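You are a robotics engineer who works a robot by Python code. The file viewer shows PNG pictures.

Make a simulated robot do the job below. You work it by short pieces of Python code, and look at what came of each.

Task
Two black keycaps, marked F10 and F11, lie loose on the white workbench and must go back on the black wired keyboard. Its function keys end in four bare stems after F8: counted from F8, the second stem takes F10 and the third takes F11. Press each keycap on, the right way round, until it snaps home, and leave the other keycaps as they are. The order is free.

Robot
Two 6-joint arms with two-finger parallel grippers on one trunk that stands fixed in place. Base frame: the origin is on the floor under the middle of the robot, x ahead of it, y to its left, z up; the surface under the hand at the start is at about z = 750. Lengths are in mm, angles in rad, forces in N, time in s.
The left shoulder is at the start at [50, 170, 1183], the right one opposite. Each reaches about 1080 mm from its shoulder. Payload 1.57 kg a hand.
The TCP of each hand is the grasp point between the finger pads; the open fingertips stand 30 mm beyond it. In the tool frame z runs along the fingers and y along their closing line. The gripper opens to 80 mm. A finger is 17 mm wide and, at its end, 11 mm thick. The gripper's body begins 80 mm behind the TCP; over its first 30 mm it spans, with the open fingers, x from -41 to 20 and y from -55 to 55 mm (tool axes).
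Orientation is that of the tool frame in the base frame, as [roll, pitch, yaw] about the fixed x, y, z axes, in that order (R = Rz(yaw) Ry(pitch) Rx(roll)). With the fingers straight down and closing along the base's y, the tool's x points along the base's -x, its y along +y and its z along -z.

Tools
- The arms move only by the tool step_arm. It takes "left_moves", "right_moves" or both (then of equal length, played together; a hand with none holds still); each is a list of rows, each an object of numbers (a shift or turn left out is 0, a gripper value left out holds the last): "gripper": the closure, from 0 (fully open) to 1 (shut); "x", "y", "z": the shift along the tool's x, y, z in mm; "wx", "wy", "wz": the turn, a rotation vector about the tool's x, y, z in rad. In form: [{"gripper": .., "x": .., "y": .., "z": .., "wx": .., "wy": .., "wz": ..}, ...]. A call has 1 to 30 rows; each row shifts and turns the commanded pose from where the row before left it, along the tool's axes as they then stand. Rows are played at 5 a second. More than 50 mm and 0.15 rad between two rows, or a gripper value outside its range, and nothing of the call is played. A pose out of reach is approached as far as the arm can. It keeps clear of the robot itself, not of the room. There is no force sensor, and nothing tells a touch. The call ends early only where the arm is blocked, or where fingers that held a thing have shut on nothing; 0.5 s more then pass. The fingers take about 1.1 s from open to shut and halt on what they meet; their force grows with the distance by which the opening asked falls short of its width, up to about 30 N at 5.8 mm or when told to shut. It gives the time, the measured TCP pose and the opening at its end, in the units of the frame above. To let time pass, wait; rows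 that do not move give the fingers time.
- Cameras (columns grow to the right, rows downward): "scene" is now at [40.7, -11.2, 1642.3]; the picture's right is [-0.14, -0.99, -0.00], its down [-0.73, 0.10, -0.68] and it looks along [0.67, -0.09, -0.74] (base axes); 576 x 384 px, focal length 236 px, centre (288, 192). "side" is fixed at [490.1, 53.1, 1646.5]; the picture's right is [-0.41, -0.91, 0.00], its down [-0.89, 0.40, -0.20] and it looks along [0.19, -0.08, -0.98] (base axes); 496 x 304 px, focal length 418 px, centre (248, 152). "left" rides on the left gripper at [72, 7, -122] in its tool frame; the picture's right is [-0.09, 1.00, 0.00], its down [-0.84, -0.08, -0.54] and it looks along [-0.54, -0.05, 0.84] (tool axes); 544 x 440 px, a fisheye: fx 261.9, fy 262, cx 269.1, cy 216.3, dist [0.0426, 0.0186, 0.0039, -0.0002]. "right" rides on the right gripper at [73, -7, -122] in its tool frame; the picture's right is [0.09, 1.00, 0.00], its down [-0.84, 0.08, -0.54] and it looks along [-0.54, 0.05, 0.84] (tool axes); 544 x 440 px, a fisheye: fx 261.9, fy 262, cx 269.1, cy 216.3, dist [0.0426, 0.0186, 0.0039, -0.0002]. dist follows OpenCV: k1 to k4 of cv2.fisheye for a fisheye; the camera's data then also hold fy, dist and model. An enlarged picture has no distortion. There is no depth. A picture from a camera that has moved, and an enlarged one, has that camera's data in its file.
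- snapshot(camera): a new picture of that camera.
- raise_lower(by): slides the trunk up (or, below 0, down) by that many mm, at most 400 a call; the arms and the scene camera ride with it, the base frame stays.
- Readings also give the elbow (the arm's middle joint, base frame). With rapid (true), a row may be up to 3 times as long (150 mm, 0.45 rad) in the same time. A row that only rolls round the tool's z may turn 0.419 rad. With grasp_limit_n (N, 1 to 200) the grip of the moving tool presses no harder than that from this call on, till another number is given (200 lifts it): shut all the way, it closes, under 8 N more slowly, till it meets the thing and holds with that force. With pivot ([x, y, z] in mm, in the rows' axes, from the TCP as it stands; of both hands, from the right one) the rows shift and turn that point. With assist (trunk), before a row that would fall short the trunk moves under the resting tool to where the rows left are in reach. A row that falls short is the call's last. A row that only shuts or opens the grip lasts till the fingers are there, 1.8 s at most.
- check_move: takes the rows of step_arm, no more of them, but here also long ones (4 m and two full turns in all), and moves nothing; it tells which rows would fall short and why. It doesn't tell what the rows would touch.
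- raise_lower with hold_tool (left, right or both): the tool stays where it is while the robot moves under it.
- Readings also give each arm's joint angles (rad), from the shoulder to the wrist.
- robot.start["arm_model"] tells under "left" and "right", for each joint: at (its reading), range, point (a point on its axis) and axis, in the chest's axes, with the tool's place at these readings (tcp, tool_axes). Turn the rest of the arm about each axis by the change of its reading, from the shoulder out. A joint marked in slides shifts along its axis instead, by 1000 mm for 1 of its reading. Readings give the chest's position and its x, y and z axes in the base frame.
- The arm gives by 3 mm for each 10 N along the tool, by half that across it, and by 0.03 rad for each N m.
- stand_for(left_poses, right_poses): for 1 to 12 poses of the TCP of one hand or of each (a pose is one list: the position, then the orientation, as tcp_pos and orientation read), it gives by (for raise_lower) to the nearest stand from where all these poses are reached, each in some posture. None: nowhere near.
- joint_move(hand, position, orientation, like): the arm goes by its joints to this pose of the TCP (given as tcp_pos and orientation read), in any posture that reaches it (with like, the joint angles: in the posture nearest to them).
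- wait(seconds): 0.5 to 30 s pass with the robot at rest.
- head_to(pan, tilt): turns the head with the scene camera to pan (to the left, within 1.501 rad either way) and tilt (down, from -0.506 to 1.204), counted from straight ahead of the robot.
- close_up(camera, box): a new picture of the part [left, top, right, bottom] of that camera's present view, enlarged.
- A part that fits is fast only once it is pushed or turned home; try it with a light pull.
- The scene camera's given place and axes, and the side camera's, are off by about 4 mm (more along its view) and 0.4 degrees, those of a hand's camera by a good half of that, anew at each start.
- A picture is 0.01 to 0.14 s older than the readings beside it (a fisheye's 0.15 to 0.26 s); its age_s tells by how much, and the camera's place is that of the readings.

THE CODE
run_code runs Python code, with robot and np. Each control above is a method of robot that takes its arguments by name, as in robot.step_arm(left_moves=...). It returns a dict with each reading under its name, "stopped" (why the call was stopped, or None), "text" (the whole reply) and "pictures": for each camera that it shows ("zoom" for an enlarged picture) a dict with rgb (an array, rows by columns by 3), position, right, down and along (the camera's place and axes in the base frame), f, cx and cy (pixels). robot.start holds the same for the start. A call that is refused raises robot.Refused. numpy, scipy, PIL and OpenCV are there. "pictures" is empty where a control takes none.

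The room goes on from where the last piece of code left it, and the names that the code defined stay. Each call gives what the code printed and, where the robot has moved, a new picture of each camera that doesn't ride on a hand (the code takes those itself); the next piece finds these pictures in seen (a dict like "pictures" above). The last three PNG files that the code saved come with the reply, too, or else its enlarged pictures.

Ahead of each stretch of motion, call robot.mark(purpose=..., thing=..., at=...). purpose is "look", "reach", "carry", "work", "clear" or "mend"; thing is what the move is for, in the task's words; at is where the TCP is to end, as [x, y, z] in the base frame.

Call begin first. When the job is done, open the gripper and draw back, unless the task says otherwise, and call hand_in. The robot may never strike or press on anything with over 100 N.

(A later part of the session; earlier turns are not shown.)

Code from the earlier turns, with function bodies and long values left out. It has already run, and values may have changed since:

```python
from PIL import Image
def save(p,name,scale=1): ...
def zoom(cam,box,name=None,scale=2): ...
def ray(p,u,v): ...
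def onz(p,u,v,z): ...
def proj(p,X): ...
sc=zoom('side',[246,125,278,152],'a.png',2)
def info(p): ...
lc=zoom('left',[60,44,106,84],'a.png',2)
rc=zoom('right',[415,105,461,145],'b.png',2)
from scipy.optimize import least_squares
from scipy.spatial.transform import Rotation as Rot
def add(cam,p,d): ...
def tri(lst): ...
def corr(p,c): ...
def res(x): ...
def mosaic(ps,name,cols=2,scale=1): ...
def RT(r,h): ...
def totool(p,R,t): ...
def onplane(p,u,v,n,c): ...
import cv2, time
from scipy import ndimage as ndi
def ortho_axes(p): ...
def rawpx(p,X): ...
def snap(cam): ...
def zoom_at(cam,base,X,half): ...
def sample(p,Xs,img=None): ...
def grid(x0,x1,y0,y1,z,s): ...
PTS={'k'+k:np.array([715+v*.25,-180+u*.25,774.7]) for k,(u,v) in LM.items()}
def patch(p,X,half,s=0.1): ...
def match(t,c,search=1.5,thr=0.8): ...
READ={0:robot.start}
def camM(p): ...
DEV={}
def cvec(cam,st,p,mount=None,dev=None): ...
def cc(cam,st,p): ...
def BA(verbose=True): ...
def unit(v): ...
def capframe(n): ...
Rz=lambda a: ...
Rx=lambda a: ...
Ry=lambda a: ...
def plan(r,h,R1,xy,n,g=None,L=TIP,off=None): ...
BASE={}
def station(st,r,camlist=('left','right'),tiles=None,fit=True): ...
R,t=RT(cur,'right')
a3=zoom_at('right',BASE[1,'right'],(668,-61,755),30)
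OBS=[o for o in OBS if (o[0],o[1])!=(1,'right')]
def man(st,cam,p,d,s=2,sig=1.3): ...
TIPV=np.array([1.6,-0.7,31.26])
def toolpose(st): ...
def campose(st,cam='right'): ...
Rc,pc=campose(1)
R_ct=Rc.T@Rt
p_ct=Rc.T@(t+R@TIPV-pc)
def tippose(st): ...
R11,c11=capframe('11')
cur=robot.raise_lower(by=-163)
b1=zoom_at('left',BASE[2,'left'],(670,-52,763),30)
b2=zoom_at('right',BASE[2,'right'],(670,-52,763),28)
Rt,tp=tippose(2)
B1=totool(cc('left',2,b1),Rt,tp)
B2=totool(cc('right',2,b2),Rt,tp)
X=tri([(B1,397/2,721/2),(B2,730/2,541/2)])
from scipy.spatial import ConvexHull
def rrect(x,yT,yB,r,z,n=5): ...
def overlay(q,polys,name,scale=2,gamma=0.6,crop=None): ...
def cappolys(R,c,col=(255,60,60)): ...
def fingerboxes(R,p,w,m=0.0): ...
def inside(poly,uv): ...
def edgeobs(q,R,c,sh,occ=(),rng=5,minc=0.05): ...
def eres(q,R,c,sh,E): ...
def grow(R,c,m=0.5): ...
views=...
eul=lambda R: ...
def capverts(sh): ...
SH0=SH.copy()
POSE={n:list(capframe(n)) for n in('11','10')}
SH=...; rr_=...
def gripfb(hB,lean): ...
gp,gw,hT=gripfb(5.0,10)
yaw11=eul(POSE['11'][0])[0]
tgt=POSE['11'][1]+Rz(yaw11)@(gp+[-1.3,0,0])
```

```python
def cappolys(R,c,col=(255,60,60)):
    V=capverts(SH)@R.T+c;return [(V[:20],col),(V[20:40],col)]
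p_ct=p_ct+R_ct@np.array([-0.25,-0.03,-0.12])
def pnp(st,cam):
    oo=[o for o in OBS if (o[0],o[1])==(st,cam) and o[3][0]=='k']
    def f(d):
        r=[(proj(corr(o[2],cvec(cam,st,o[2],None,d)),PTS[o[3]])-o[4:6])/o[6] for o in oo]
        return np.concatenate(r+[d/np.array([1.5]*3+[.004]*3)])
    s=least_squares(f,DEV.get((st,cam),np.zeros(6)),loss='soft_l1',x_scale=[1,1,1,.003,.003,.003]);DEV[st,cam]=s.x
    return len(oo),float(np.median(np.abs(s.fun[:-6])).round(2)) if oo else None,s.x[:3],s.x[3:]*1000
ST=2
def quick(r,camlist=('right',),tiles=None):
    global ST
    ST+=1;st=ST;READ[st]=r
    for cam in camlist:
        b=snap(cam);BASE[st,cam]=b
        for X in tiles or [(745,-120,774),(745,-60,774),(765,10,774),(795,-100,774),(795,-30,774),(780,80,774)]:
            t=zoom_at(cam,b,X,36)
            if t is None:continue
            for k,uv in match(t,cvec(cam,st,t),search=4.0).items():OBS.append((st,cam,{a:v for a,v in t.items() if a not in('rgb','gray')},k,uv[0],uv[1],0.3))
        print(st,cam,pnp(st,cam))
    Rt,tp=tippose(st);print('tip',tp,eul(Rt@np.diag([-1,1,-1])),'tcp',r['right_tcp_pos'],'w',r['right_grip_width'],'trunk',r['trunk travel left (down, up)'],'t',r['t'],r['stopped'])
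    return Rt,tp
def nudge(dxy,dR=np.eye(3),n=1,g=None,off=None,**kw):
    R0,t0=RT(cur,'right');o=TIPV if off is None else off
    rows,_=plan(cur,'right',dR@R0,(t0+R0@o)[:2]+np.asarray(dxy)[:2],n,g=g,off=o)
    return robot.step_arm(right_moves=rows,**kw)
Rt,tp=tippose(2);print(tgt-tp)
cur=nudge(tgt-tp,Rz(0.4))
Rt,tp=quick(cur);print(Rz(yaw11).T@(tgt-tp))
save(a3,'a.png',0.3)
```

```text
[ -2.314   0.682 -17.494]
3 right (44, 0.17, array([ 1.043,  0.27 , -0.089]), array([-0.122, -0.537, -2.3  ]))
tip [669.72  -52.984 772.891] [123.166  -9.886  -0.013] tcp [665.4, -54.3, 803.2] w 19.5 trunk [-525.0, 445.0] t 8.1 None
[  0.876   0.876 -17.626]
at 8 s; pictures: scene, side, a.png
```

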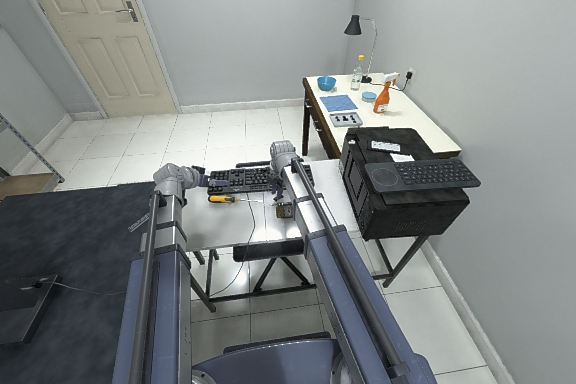

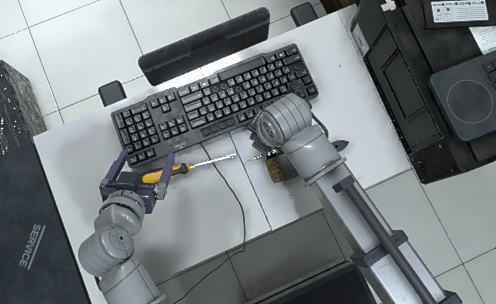

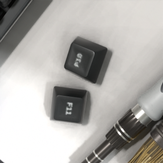

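```python
Rt,tp=quick(cur);print(Rz(yaw11).T@(tgt-tp));info(BASE[ST,'right']);info(BASE[ST-1,'right']);info(BASE[2,'right'])
save(a3,'a.png',0.1)
```

```text
4 right (44, 0.16, array([ 1.044,  0.268, -0.089]), array([-0.114, -0.529, -2.299]))
tip [669.719 -52.985 772.892] [123.166  -9.886  -0.014] tcp [665.4, -54.3, 803.2] w 19.5 trunk [-525.0, 445.0] t 8.1 None
[  0.876   0.875 -17.627]
{'position': [691.5, -124.6, 924.1], 'right': [-0.7723, -0.6121, -0.1699], 'down': [-0.5973, 0.6087, 0.522], 'along': [-0.2161, 0.5047, -0.8358], 'f': 261.9, 'cx': 269.1, 'cy': 216.3, 'fy': 262.0, 'dist': [0.0426, 0.0186, 0.0039, -0.0002], 'model': 'fisheye', 'age_s': 0.23} (440, 544, 3)
{'position': [691.5, -124.6, 924.1], 'right': [-0.7723, -0.6121, -0.1699], 'down': [-0.5973, 0.6087, 0.522], 'along': [-0.2161, 0.5047, -0.8358], 'f': 261.9, 'cx': 269.1, 'cy': 216.3, 'fy': 262.0, 'dist': [0.0426, 0.0186, 0.0039, -0.0002], 'model': 'fisheye', 'age_s': 0.23} (440, 544, 3)
{'position': [693.9, -125.1, 924.1], 'right': [-0.7763, -0.6063, -0.1724], 'down': [-0.5941, 0.6122, 0.5219], 'along': [-0.211, 0.5076, -0.8354], 'f': 261.9, 'cx': 269.1, 'cy': 216.3, 'fy': 262.0, 'dist': [0.0426, 0.0186, 0.0039, -0.0002], 'model': 'fisheye', 'age_s': 0.2} (440, 544, 3)
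at 8 s; pictures: a.png
```

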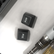

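```python
cur=robot.wait(seconds=0.5)
Rt,tp=quick(cur);print(Rz(yaw11).T@(tgt-tp));info(BASE[ST,'right'])
save(a3,'a.png',0.1)
```

```text
5 right (44, 0.18, array([ 0.046,  0.712, -0.05 ]), array([-0.177,  0.282,  0.379]))
tip [668.507 -52.615 772.848] [123.317  -9.849  -0.036] tcp [665.5, -54.3, 803.2] w 19.5 trunk [-525.0, 445.0] t 8.6 None
[ -0.1     0.067 -17.583]
{'position': [691.6, -124.6, 924.0], 'right': [-0.7723, -0.6121, -0.17], 'down': [-0.5974, 0.6087, 0.522], 'along': [-0.2161, 0.5047, -0.8358], 'f': 261.9, 'cx': 269.1, 'cy': 216.3, 'fy': 262.0, 'dist': [0.0426, 0.0186, 0.0039, -0.0002], 'model': 'fisheye', 'age_s': 0.206} (440, 544, 3)
at 9 s; pictures: scene, side, a.png
```

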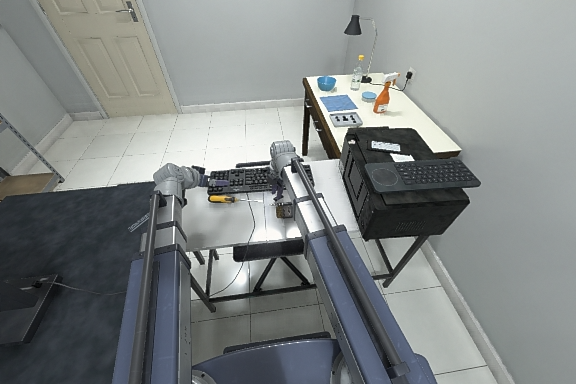

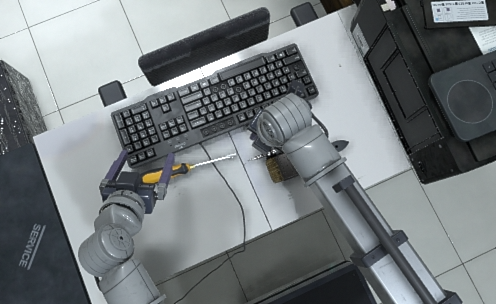

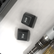

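```python
cur=robot.raise_lower(by=-17.5);print(cur['t'],cur['stopped'])
cur=robot.wait(seconds=0.5)
Rt,tp=quick(cur,('right','left'));print(Rz(yaw11).T@(tgt-tp))
def look(X,half=22,names=('a.png','b.png'),polys=(),gamma=.6):
    out=[]
    for cam,nm in zip(('left','right'),names):
        q=cc(cam,ST,zoom_at(cam,BASE[ST,cam],X,half));overlay(q,polys,nm,gamma=gamma);out.append(q)
    return out
v=look(tp,26,polys=cappolys(*POSE['11']))
```

```text
9.6 None
6 right (48, 0.42, array([-0.976, -0.21 , -0.09 ]), array([ 0.074, -0.136, -0.034]))
6 left (47, 0.2, array([ 0.376, -0.074,  0.047]), array([1.084, 1.265, 0.306]))
tip [668.028 -52.331 754.52 ] [123.323  -9.949  -0.018] tcp [663.0, -55.2, 785.4] w 19.5 trunk [-508.0, 462.0] t 10.1 None
[-0.6   -0.177  0.745]
at 10 s; pictures: scene, side, a.png, b.png
```

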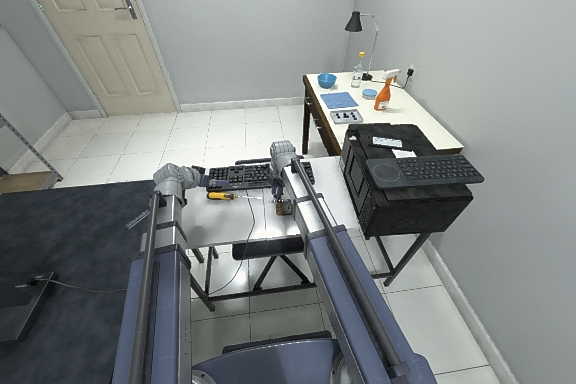

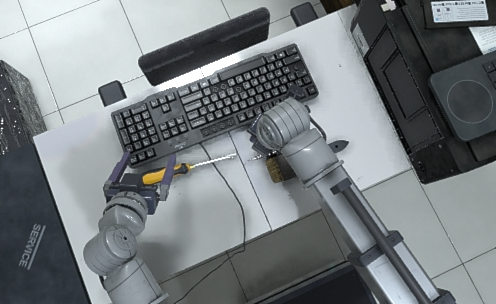

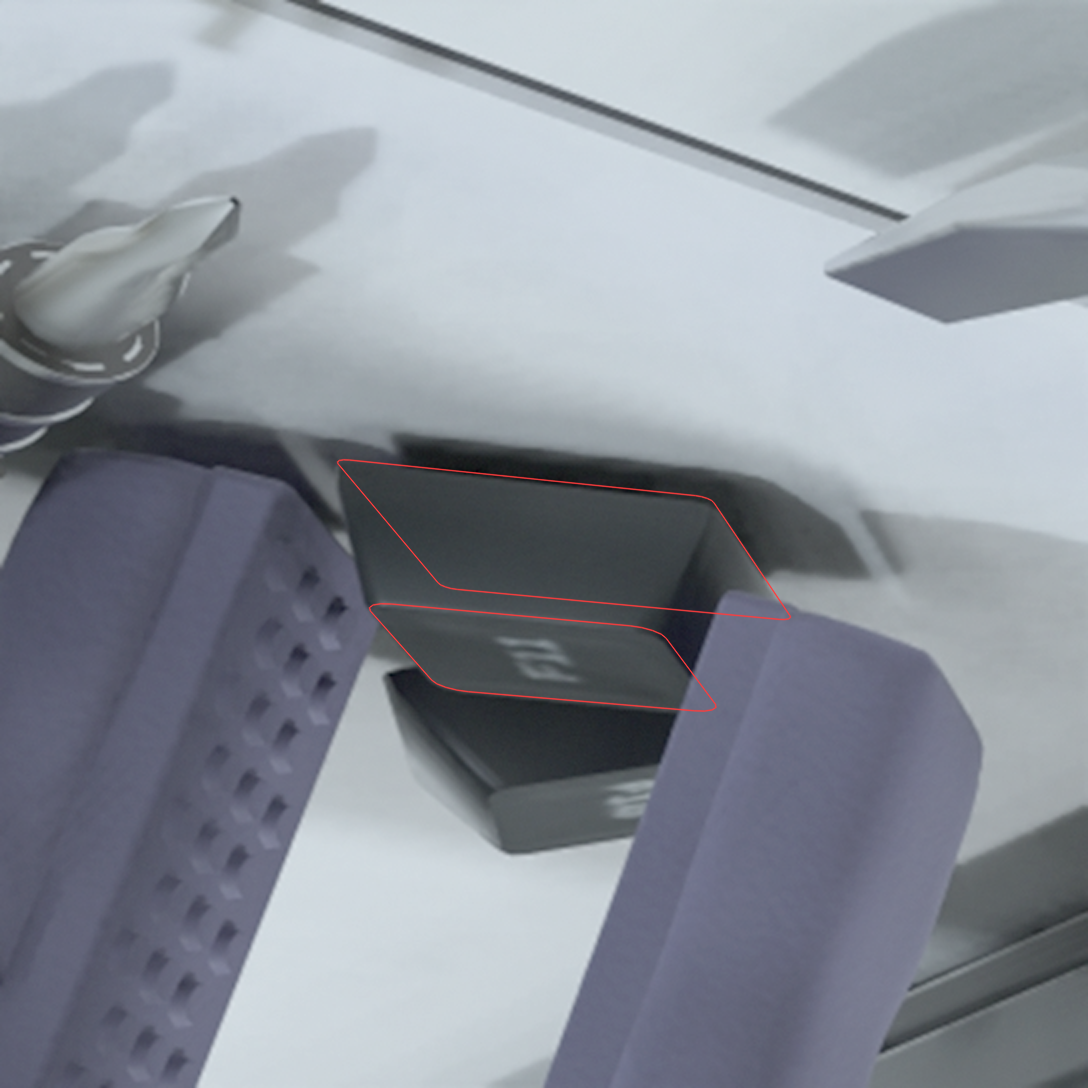

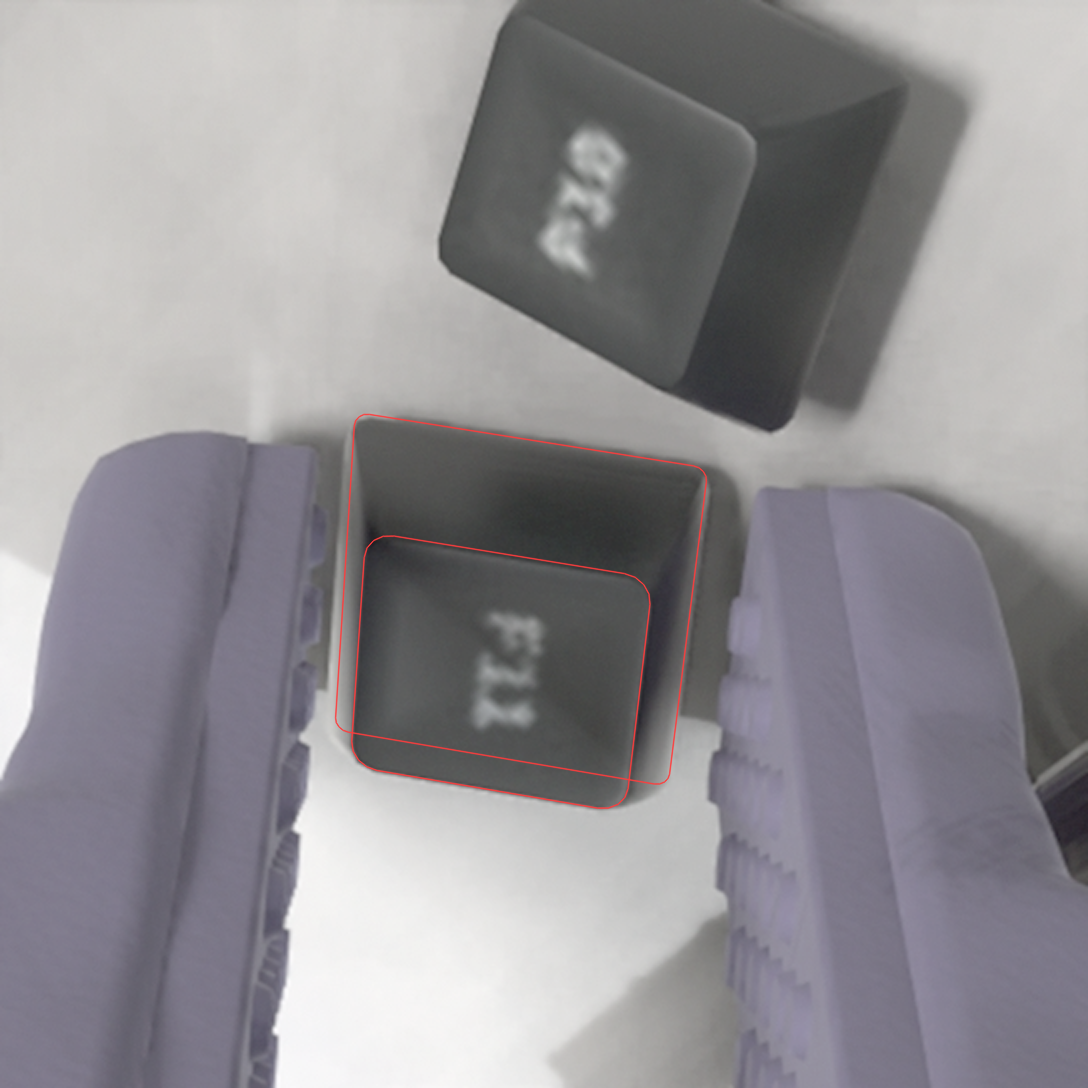

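```python
B1=totool(cc('left',2,b1),*tippose(2))
for u,v_ in((314,621),(252,610),(190,597),(130,592),(105,620),(60,720),(25,800),(5,880)):print((u,v_),onplane(B1,u/2,v_/2,[1,0,0],-8.2),onplane(B1,u/2,v_/2,[1,0,0],-6.5))
V6=v
gp,gw,hT=gripfb(5.2,11);print(gp,gw,hT)
tgt=POSE['11'][1]+Rz(yaw11)@(gp+[-0.7,-0.05,0]);print(tgt-tp)
dR=Rz(yaw11)@Rx(-1.05)@Rz(-yaw11)
R0,t0=RT(cur,'right');rows,_=plan(cur,'right',dR@R0,(t0+R0@TIPV)[:2]+(tgt-tp)[:2],1,off=TIPV)
cur=robot.step_arm(right_moves=rows+[{'x':0},{'gripper':1}],grasp_limit_n=6);print(cur['text'])
cur=robot.wait(seconds=0.5)
Rt,tp=quick(cur,('right','left'));print(Rz(yaw11).T@(tgt-tp))
v=look(tp,26,polys=cappolys(*POSE['11']))
```

```text
(314, 621) [-8.2   10.727  0.022] [-6.5   11.403  0.643]
(252, 610) [-8.2   13.999 -0.256] [-6.5   14.694  0.364]
(190, 597) [-8.2   17.274 -0.39 ] [-6.5   17.988  0.229]
(130, 592) [-8.2   20.257 -1.047] [-6.5   20.988 -0.432]
(105, 620) [-8.2   20.886 -3.407] [-6.5   21.621 -2.806]
(60, 720) [ -8.2    21.02  -11.006] [ -6.5    21.756 -10.448]
(25, 800) [ -8.2    21.078 -16.967] [ -6.5    21.814 -16.444]
(5, 880) [ -8.2    20.44  -22.629] [ -6.5    21.172 -22.139]
[0.    0.667 3.672] 16.018749085882067 2.1434785797338978
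[0.158 0.104 0.808]
t: 11.3
left_tcp_pos: [698.4, 175.5, 846.1]
left_orientation: [-3.139, 0.786, 2.66]
left_grip_width: 80.1
left_joint angles: [0.152, 0.0, 0.045, 0.07, 0.538, -0.965, -0.806]
left_elbow: [460.5, 232.3, 1001.5]
right_tcp_pos: [663.1, -55.1, 785.7]
right_orientation: [-2.948, -0.003, -0.994]
right_grip_width: 15.7
right_joint angles: [-0.159, 0.0, 0.082, 0.105, 0.077, -1.395, -1.997]
right_elbow: [526.7, -93.7, 1003.8]
right joints allow a turn about the tool's z of: [4.887, -0.873]
trunk travel left (down, up): [-508.0, 462.0]
chest position: [0.3, 0.1, 1002.6]
chest axes: [[1.0, 0.0, -0.0003], [0.0, 1.0, -0.0002], [0.0003, 0.0002, 1.0]]
head pan, tilt: [-0.138, 0.829]
7 right (47, 0.22, array([-0.996,  0.336, -0.073]), array([0.104, 0.834, 0.452]))
7 left (46, 0.2, array([ 0.328, -0.004,  0.103]), array([1.24 , 1.429, 0.312]))
tip [668.739 -51.927 755.407] [123.351 -11.005   0.249] tcp [663.1, -55.1, 785.7] w 15.7 trunk [-508.0, 462.0] t 11.8 None
[ 0.054  0.627 -0.079]
at 12 s; pictures: scene, side, a.png, b.png
```

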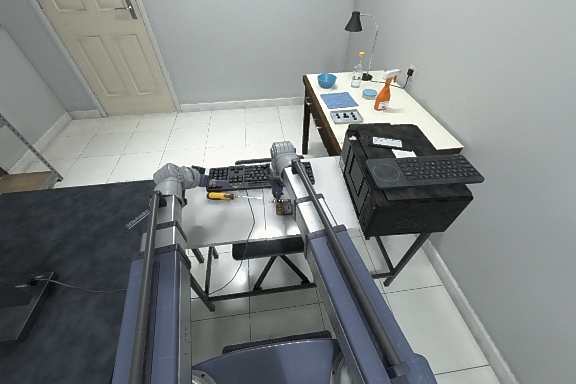

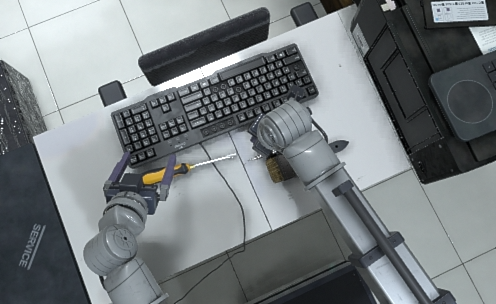

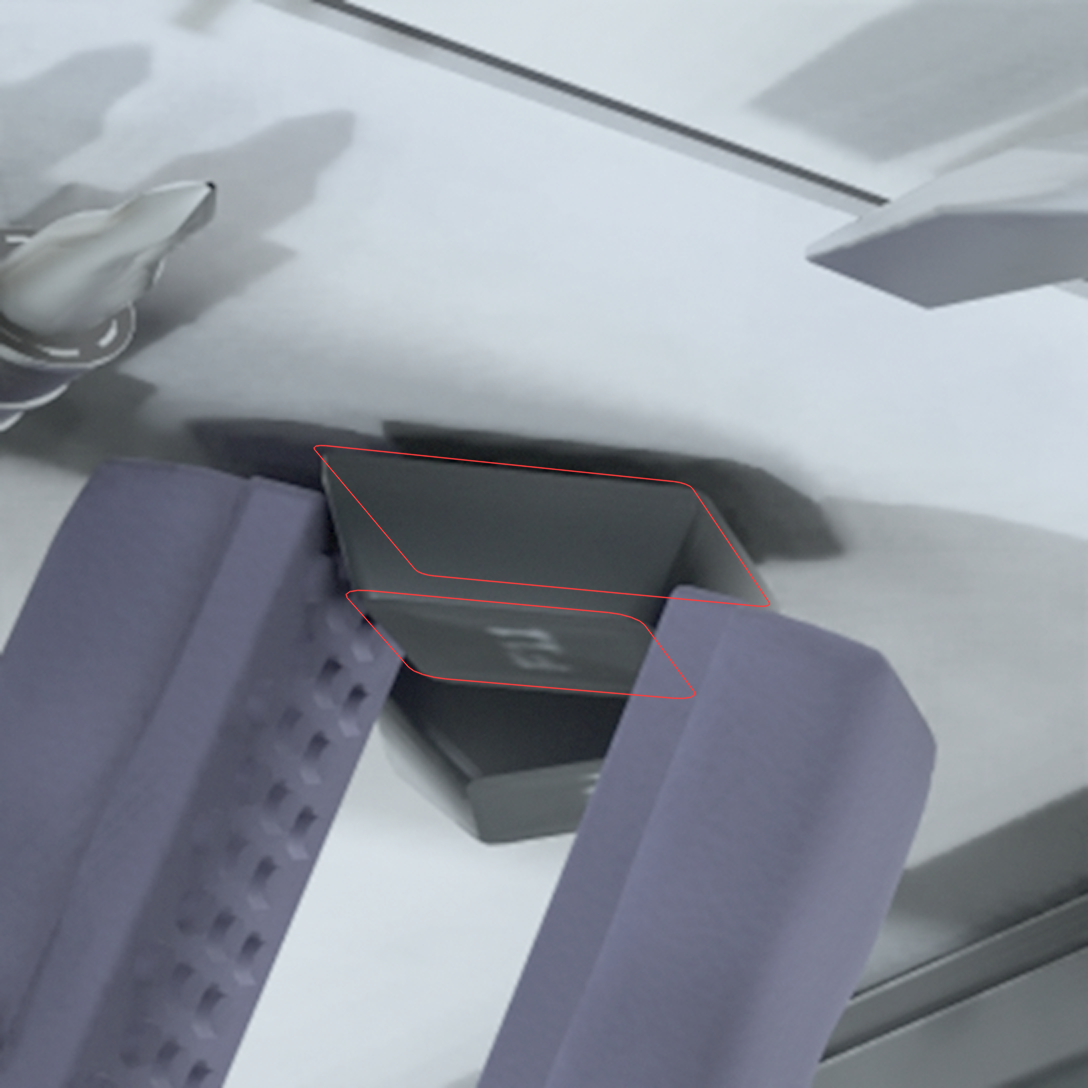

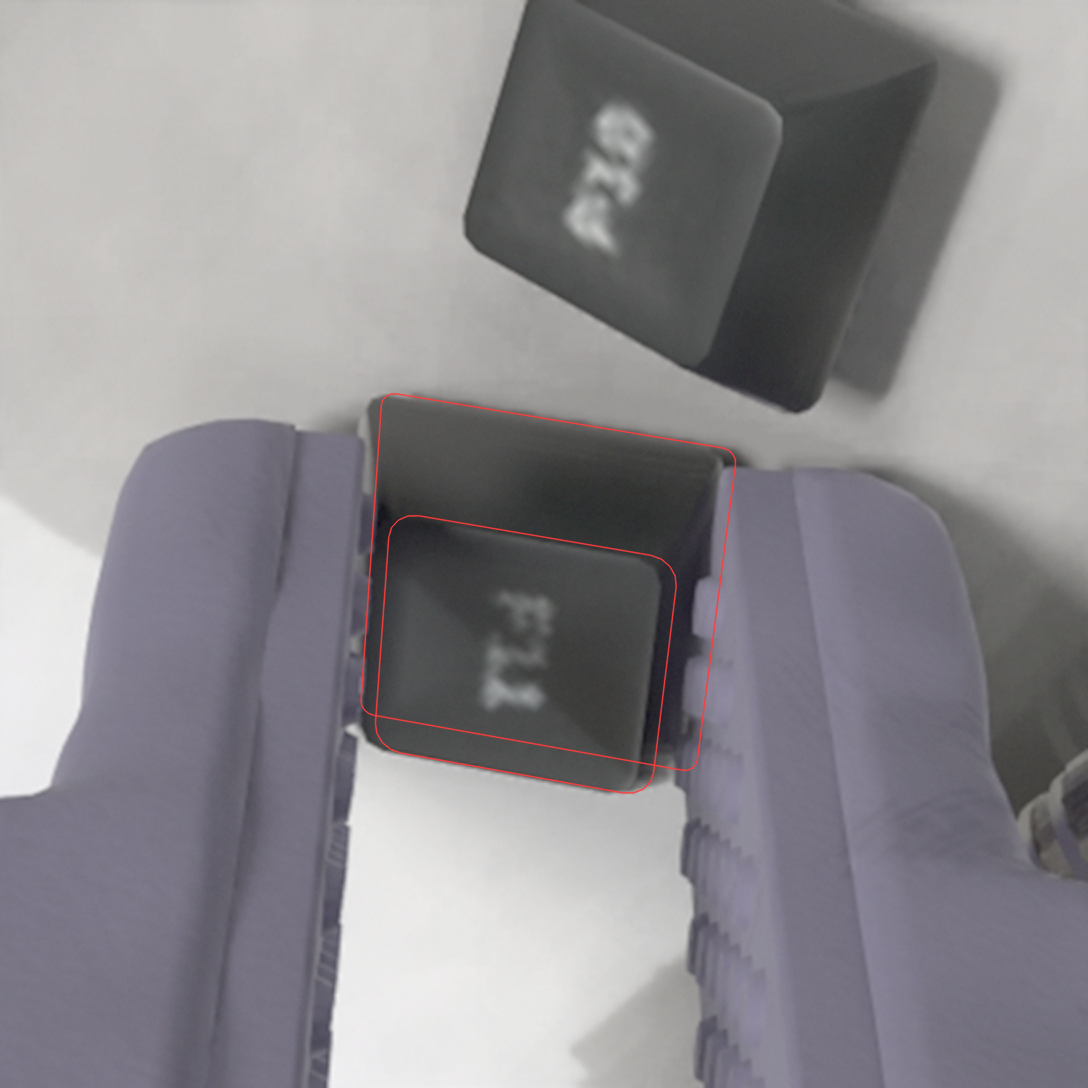

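```python
s2=np.mean([PTS['s2'+k] for k in'ABCD'],0);print(s2)
robot.mark(purpose='carry',thing='keycap F11',at=[727,25,800])
cur=robot.raise_lower(by=30);print(cur['t'],cur['stopped'])
cur=robot.wait(seconds=0.5)
Rg7,tp7=Rt,tp
Rt,tp=quick(cur,('right','left'))
R_=Rt@Rg7.T@POSE['11'][0];c_=tp+Rt@Rg7.T@(POSE['11'][1]+POSE['11'][0]@[0,-.6,0]-tp7)
V8=look(tp,22,polys=cappolys(R_,c_))
```

```text
[733.32    6.123 766.491]
12.9 None
8 right (42, 0.23, array([0.163, 0.388, 0.613]), array([-1.945,  1.307, -1.181]))
8 left (85, 0.23, array([ 0.4  ,  0.83 , -0.216]), array([ 1.21 , -0.139,  0.427]))
tip [668.747 -52.167 785.784] [123.356 -11.021   0.257] tcp [662.8, -55.4, 816.2] w 15.8 trunk [-538.0, 432.0] t 13.4 None
at 13 s; pictures: scene, side, a.png, b.png
```

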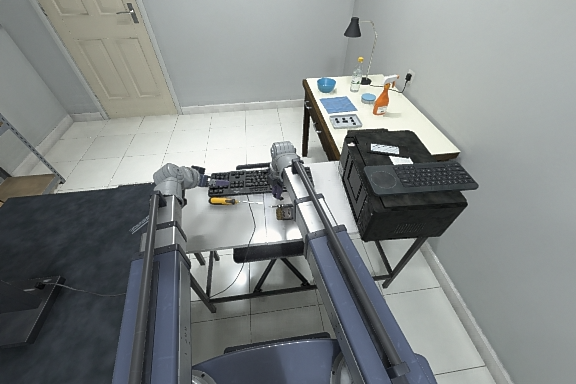

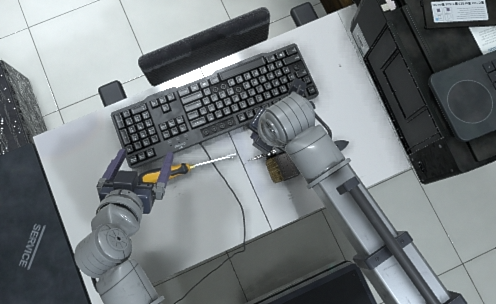

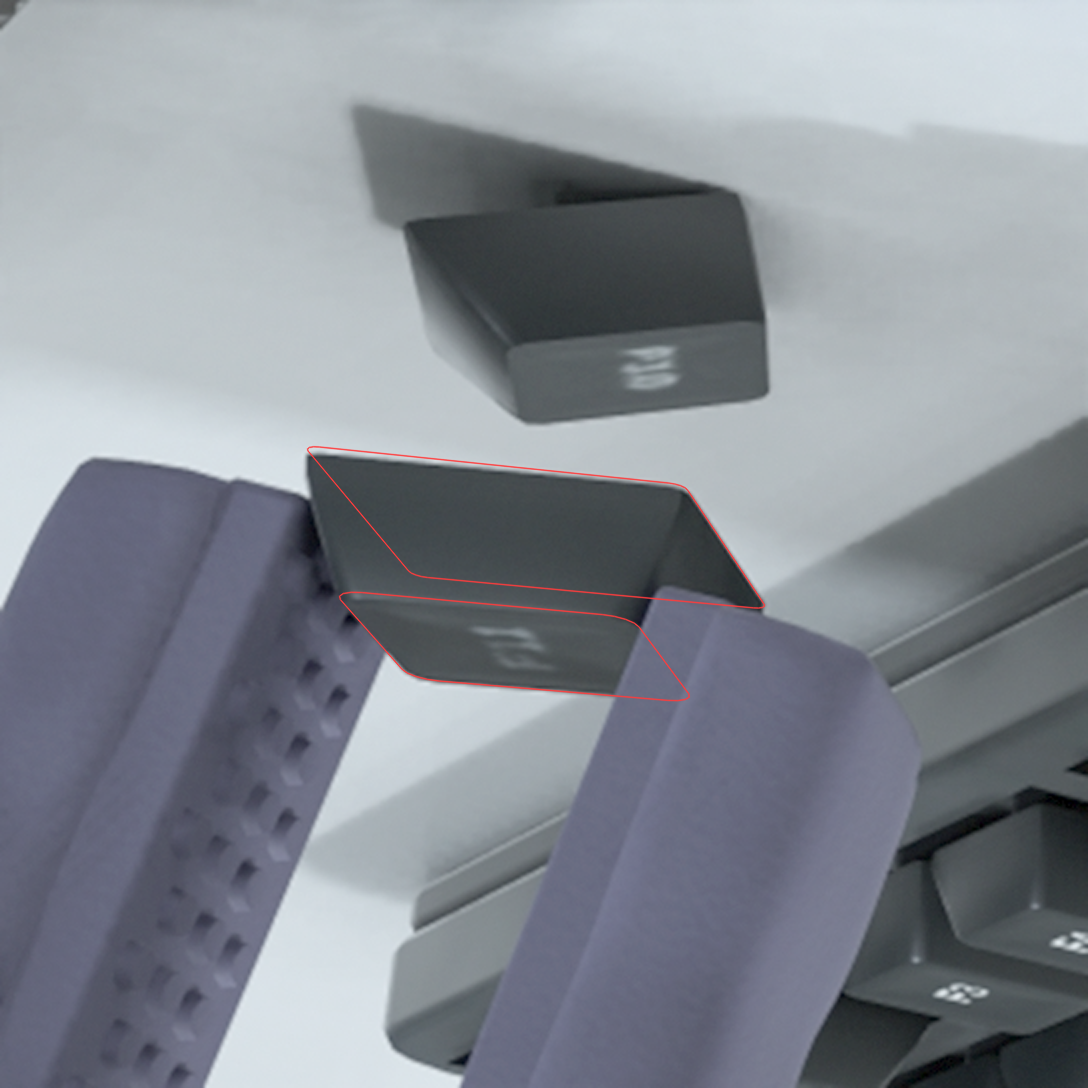

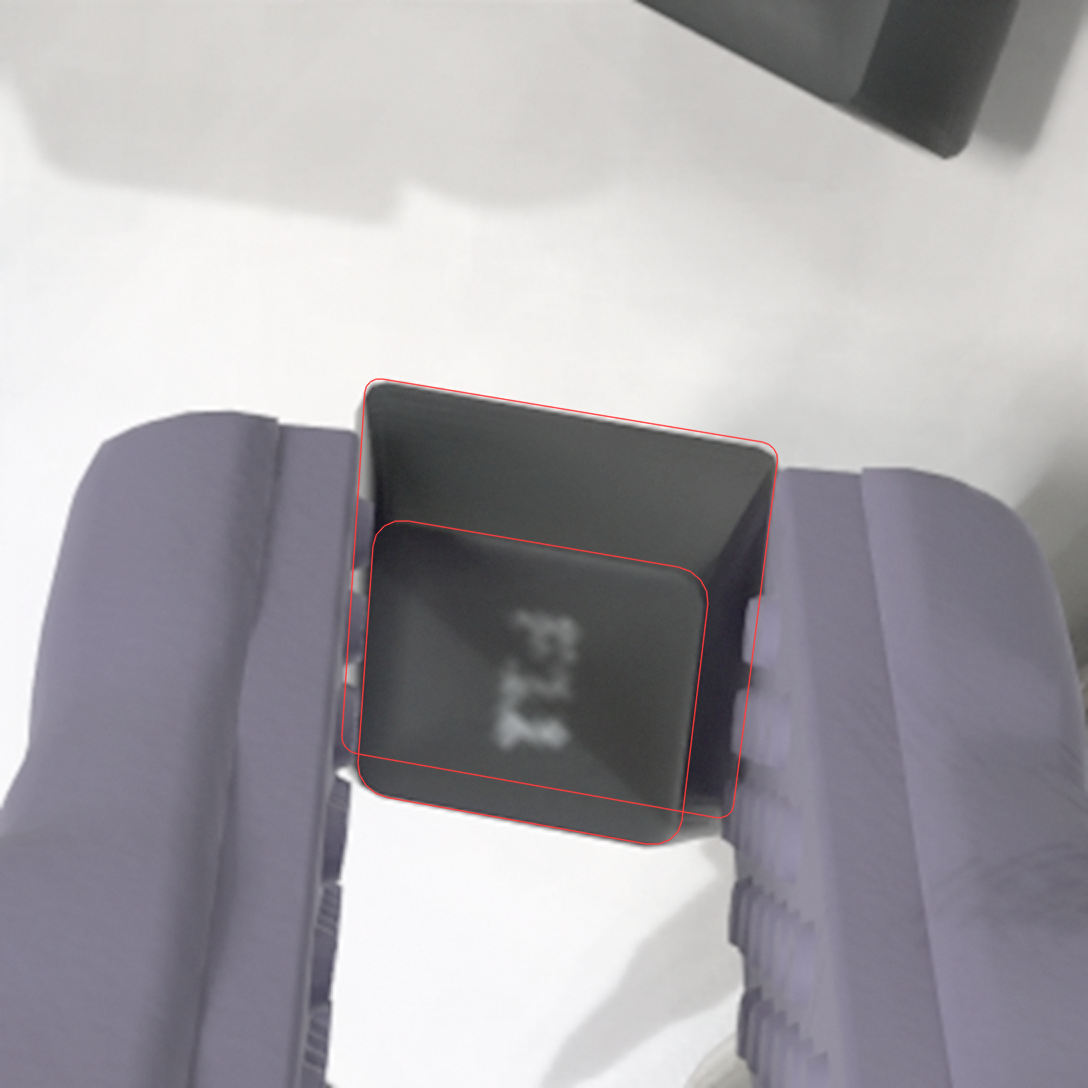

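```python
def capverts(sh):
    return np.vstack([rrect(sh[0],sh[1],sh[1],sh[6],0),rrect(sh[2],sh[3],sh[4],sh[7],sh[5]),rrect(sh[0]-sh[9],sh[1]-sh[9],sh[1]-sh[9],sh[6],sh[8])])
SH=np.array([8.95,8.95,6.4,7.6,6.3,7.7,0.8,1.3,1.3,0.05]);SH0=SH.copy()
POSE['h']=[R_,c_]
fb2=fingerboxes(*tippose(2),19.5,.5);fb6=fingerboxes(*tippose(6),19.5,.5);fb8=fingerboxes(*tippose(8),15.8,.5)
g11,g10=grow(*POSE['11']),grow(*POSE['10'])
q10=cc('right',8,zoom_at('right',BASE[8,'right'],POSE['10'][1]+[0,0,4],22))
JOBS=[(views[0],'11',[g10]),(views[0],'10',[g11]),(views[1],'11',[g10]),(views[1],'10',[g11]),(views[3],'10',[g11]),(views[4],'11',[g10]+fb2),(views[4],'10',[g11]+fb2),(views[5],'11',fb2),(views[5],'10',fb2),
(V6[1],'11',fb6),(V6[1],'10',fb6),(V8[0],'10',[]),(V8[0],'h',fb8),(V8[1],'h',fb8),(q10,'10',[])]
ks=['11','10','h']
upd=lambda P_,d:[Rot.from_rotvec(d[3:6]).as_matrix()@P_[0],P_[1]+d[:3]]
for it in range(4):
    EE=[(q,ks.index(n),edgeobs(q,*POSE[n],SH,occ,rng=4 if it==0 else 2.5)) for q,n,occ in JOBS]
    def f(x,parts=False):
        r=[eres(q,*upd(POSE[ks[ni]],x[6*ni:6*ni+6]),x[18:],E) for q,ni,E in EE]
        return r if parts else np.concatenate(r+[(x[18:]-SH0)/.3])
    s=least_squares(f,np.r_[np.zeros(18),SH],loss='cauchy',f_scale=.5);rr_=f(s.x,True);SH=s.x[18:]
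    for ni,n in enumerate(ks):POSE[n]=upd(POSE[n],s.x[6*ni:6*ni+6])
print(SH,[(len(r),float(np.median(np.abs(r)).round(2))) for r in rr_])
for n in POSE:print(n,POSE[n][1],eul(POSE[n][0]))
kx=unit(PTS['k0']-PTS['k2']);kx2=unit(PTS['kT']-PTS['kR']);kx3=unit(PTS['kL']-PTS['kD'])
print([np.degrees(np.arctan2(k[1],k[0])) for k in(kx,kx2,kx3)],np.linalg.norm(PTS['k0']-PTS['k2'])/8)
K=np.array([X for k,X in PTS.items() if k[0]=='k']);print(np.linalg.svd(K-K.mean(0))[2][2],K.mean(0))
overlay(V8[0],cappolys(*POSE['h'])+cappolys(*POSE['10']),'a.png');overlay(V8[1],cappolys(*POSE['h']),'b.png')
yawK=88.1;RK=Rz(yawK)
S8=[cc(c,8,zoom_at(c,BASE[8,c],s2+RK@[9.5,0,0],26)) for c in('left','right')]
def sq(c,h,R=None):return np.array([(h,h,0),(-h,h,0),(-h,-h,0),(h,-h,0)])@(RK if R is None else R).T+c
mosaic([overlay(q,[(sq(s2+RK@[19.1*i,0,0],3.65),(255,60,60)) for i in(0,1)],None,1.5) for q in S8],'c.png')
```

```text
[8.903 8.838 6.458 7.637 6.367 7.872 0.796 1.275 1.291 0.033] [(159, 0.3), (155, 0.37), (142, 0.22), (131, 0.37), (155, 0.22), (62, 0.52), (83, 0.31), (110, 0.32), (172, 0.26), (174, 1.06), (162, 0.48), (139, 0.61), (115, 0.06), (122, 0.26), (222, 0.25)]
11 [668.292 -51.345 751.609] [123.417   1.033   0.394]
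10 [675.889 -74.496 752.499] [-68.035 -24.005  -0.246]
h [668.767 -51.102 782.128] [123.223   1.758  -1.143]
[np.float64(88.09318009460986), np.float64(88.14026069477666), np.float64(88.07644012200072)] 19.072213822520276
[0. 0. 1.] [772.353 -47.099 773.866]
at 13 s; pictures: a.png, b.png, c.png
```

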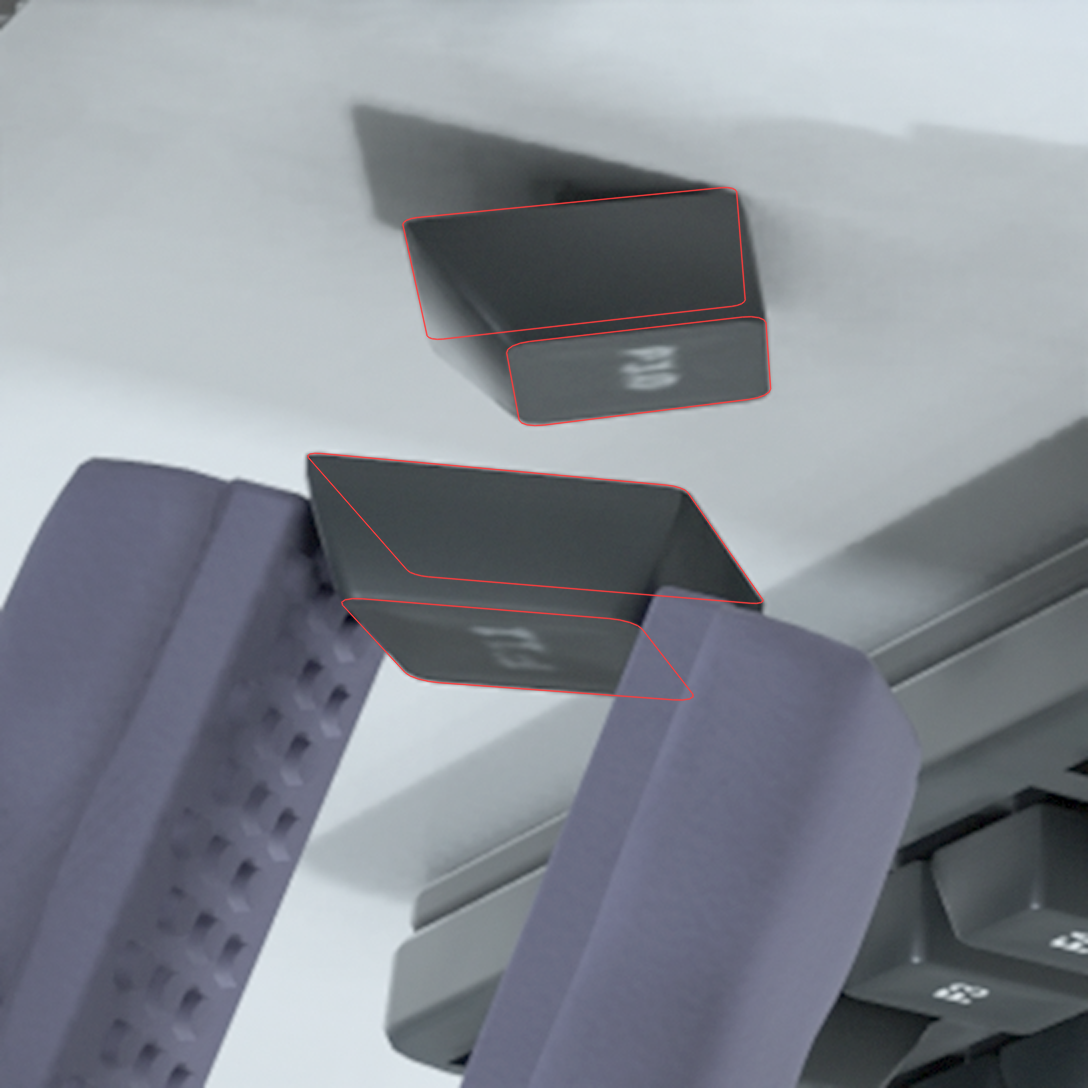

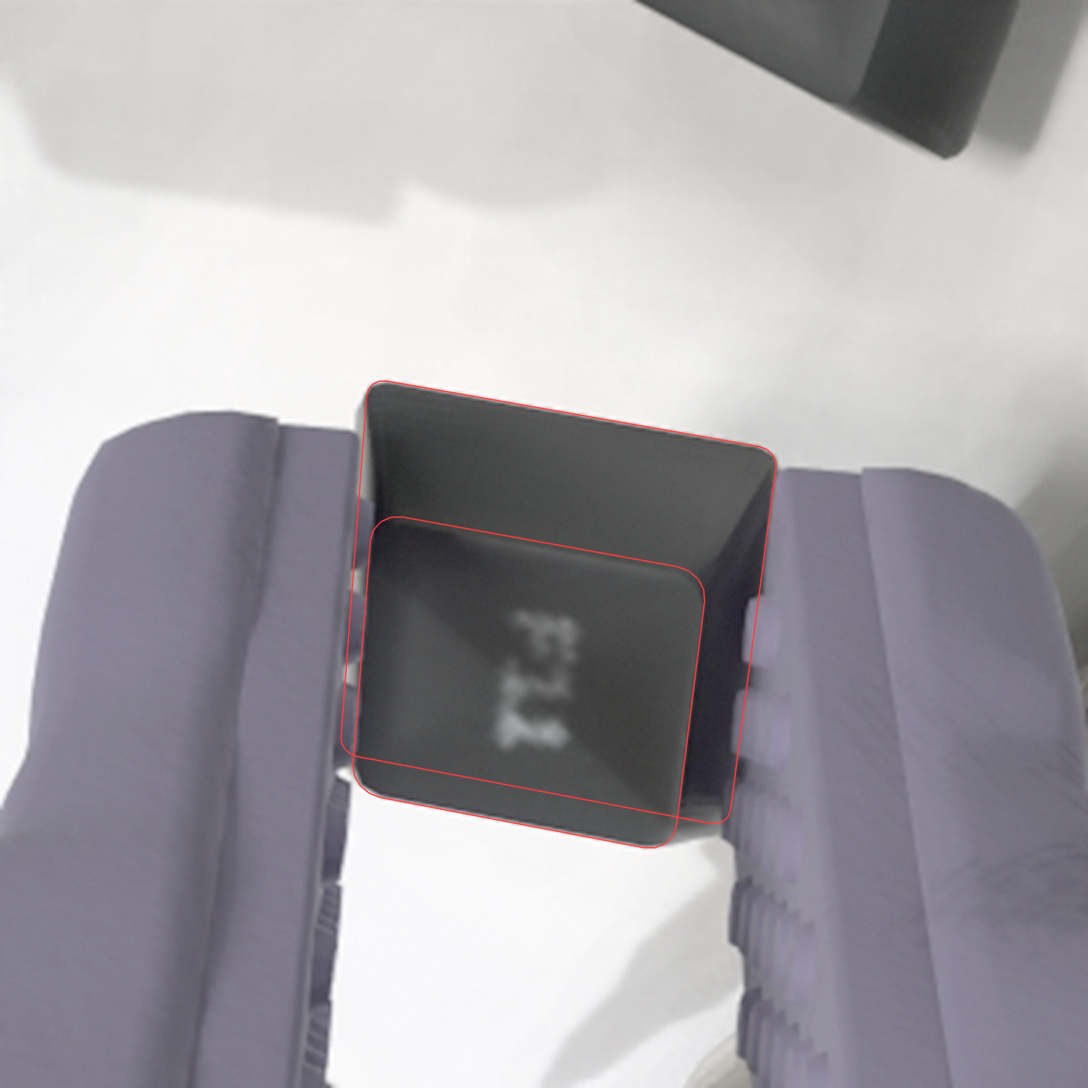

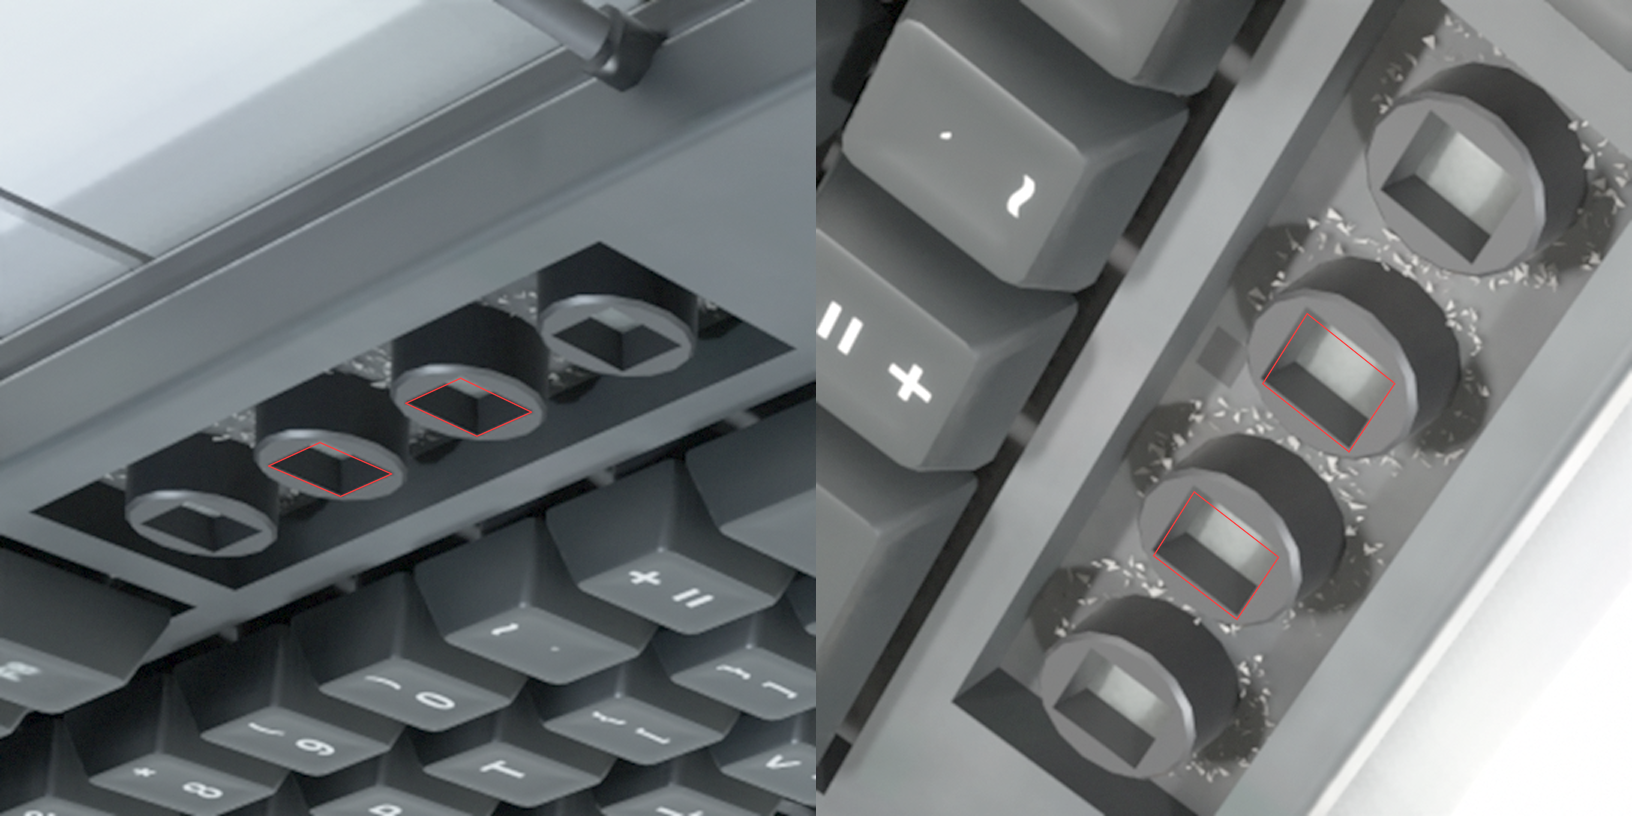

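```python
Rt,tp=tippose(8)
H_R=Rt.T@POSE['h'][0];H_p=Rt.T@(POSE['h'][1]-tp);print(POSE['h'][0].T@(tp-POSE['h'][1]))
s3=s2+RK@[19.07,0,0]
Rcap=RK@Rx(1.1)@Ry(-0.3)
dR=Rcap@POSE['h'][0].T
R0,t0=RT(cur,'right');o=TIPV+H_p
rows,te=plan(cur,'right',dR@R0,(t0+R0@o)[:2]+(s3-POSE['h'][1])[:2],9,off=o)
ck=robot.check_move(right_moves=rows)['text'];print(ck,te)
if 'every row' in ck:
    cur=robot.step_arm(right_moves=rows);print(cur['stopped'])
    cur=robot.wait(seconds=0.5)
    Rt,tp=quick(cur,('right','left'))
    Rh,ch=Rt@H_R,tp+Rt@H_p;print(ch,eul(Rh),RK.T@(s3-ch))
    V9=look((s3+ch)/2,27,polys=cappolys(Rh,ch)+[(sq(s,3.65),(60,255,60)) for s in(s2,s3)])
```

```text
[-0.808  0.712  3.653]
every row is in reach [726.901  25.775 816.735]
None
9 right (28, 0.34, array([-1.184,  0.79 ,  0.226]), array([-0.176,  0.059, -0.924]))
9 left (48, 0.22, array([ 0.382,  0.81 , -0.219]), array([1.354, 0.13 , 0.444]))
tip [734.077  24.867 786.088] [ 88.459 -11.467   0.832] tcp [728.3, 25.6, 817.0] w 15.8 trunk [-538.0, 432.0] t 15.9 None
[734.732  25.692 782.428] [88.2    1.311 -0.581] [ -0.535   0.762 -15.937]
at 16 s; pictures: scene, side, a.png, b.png
```

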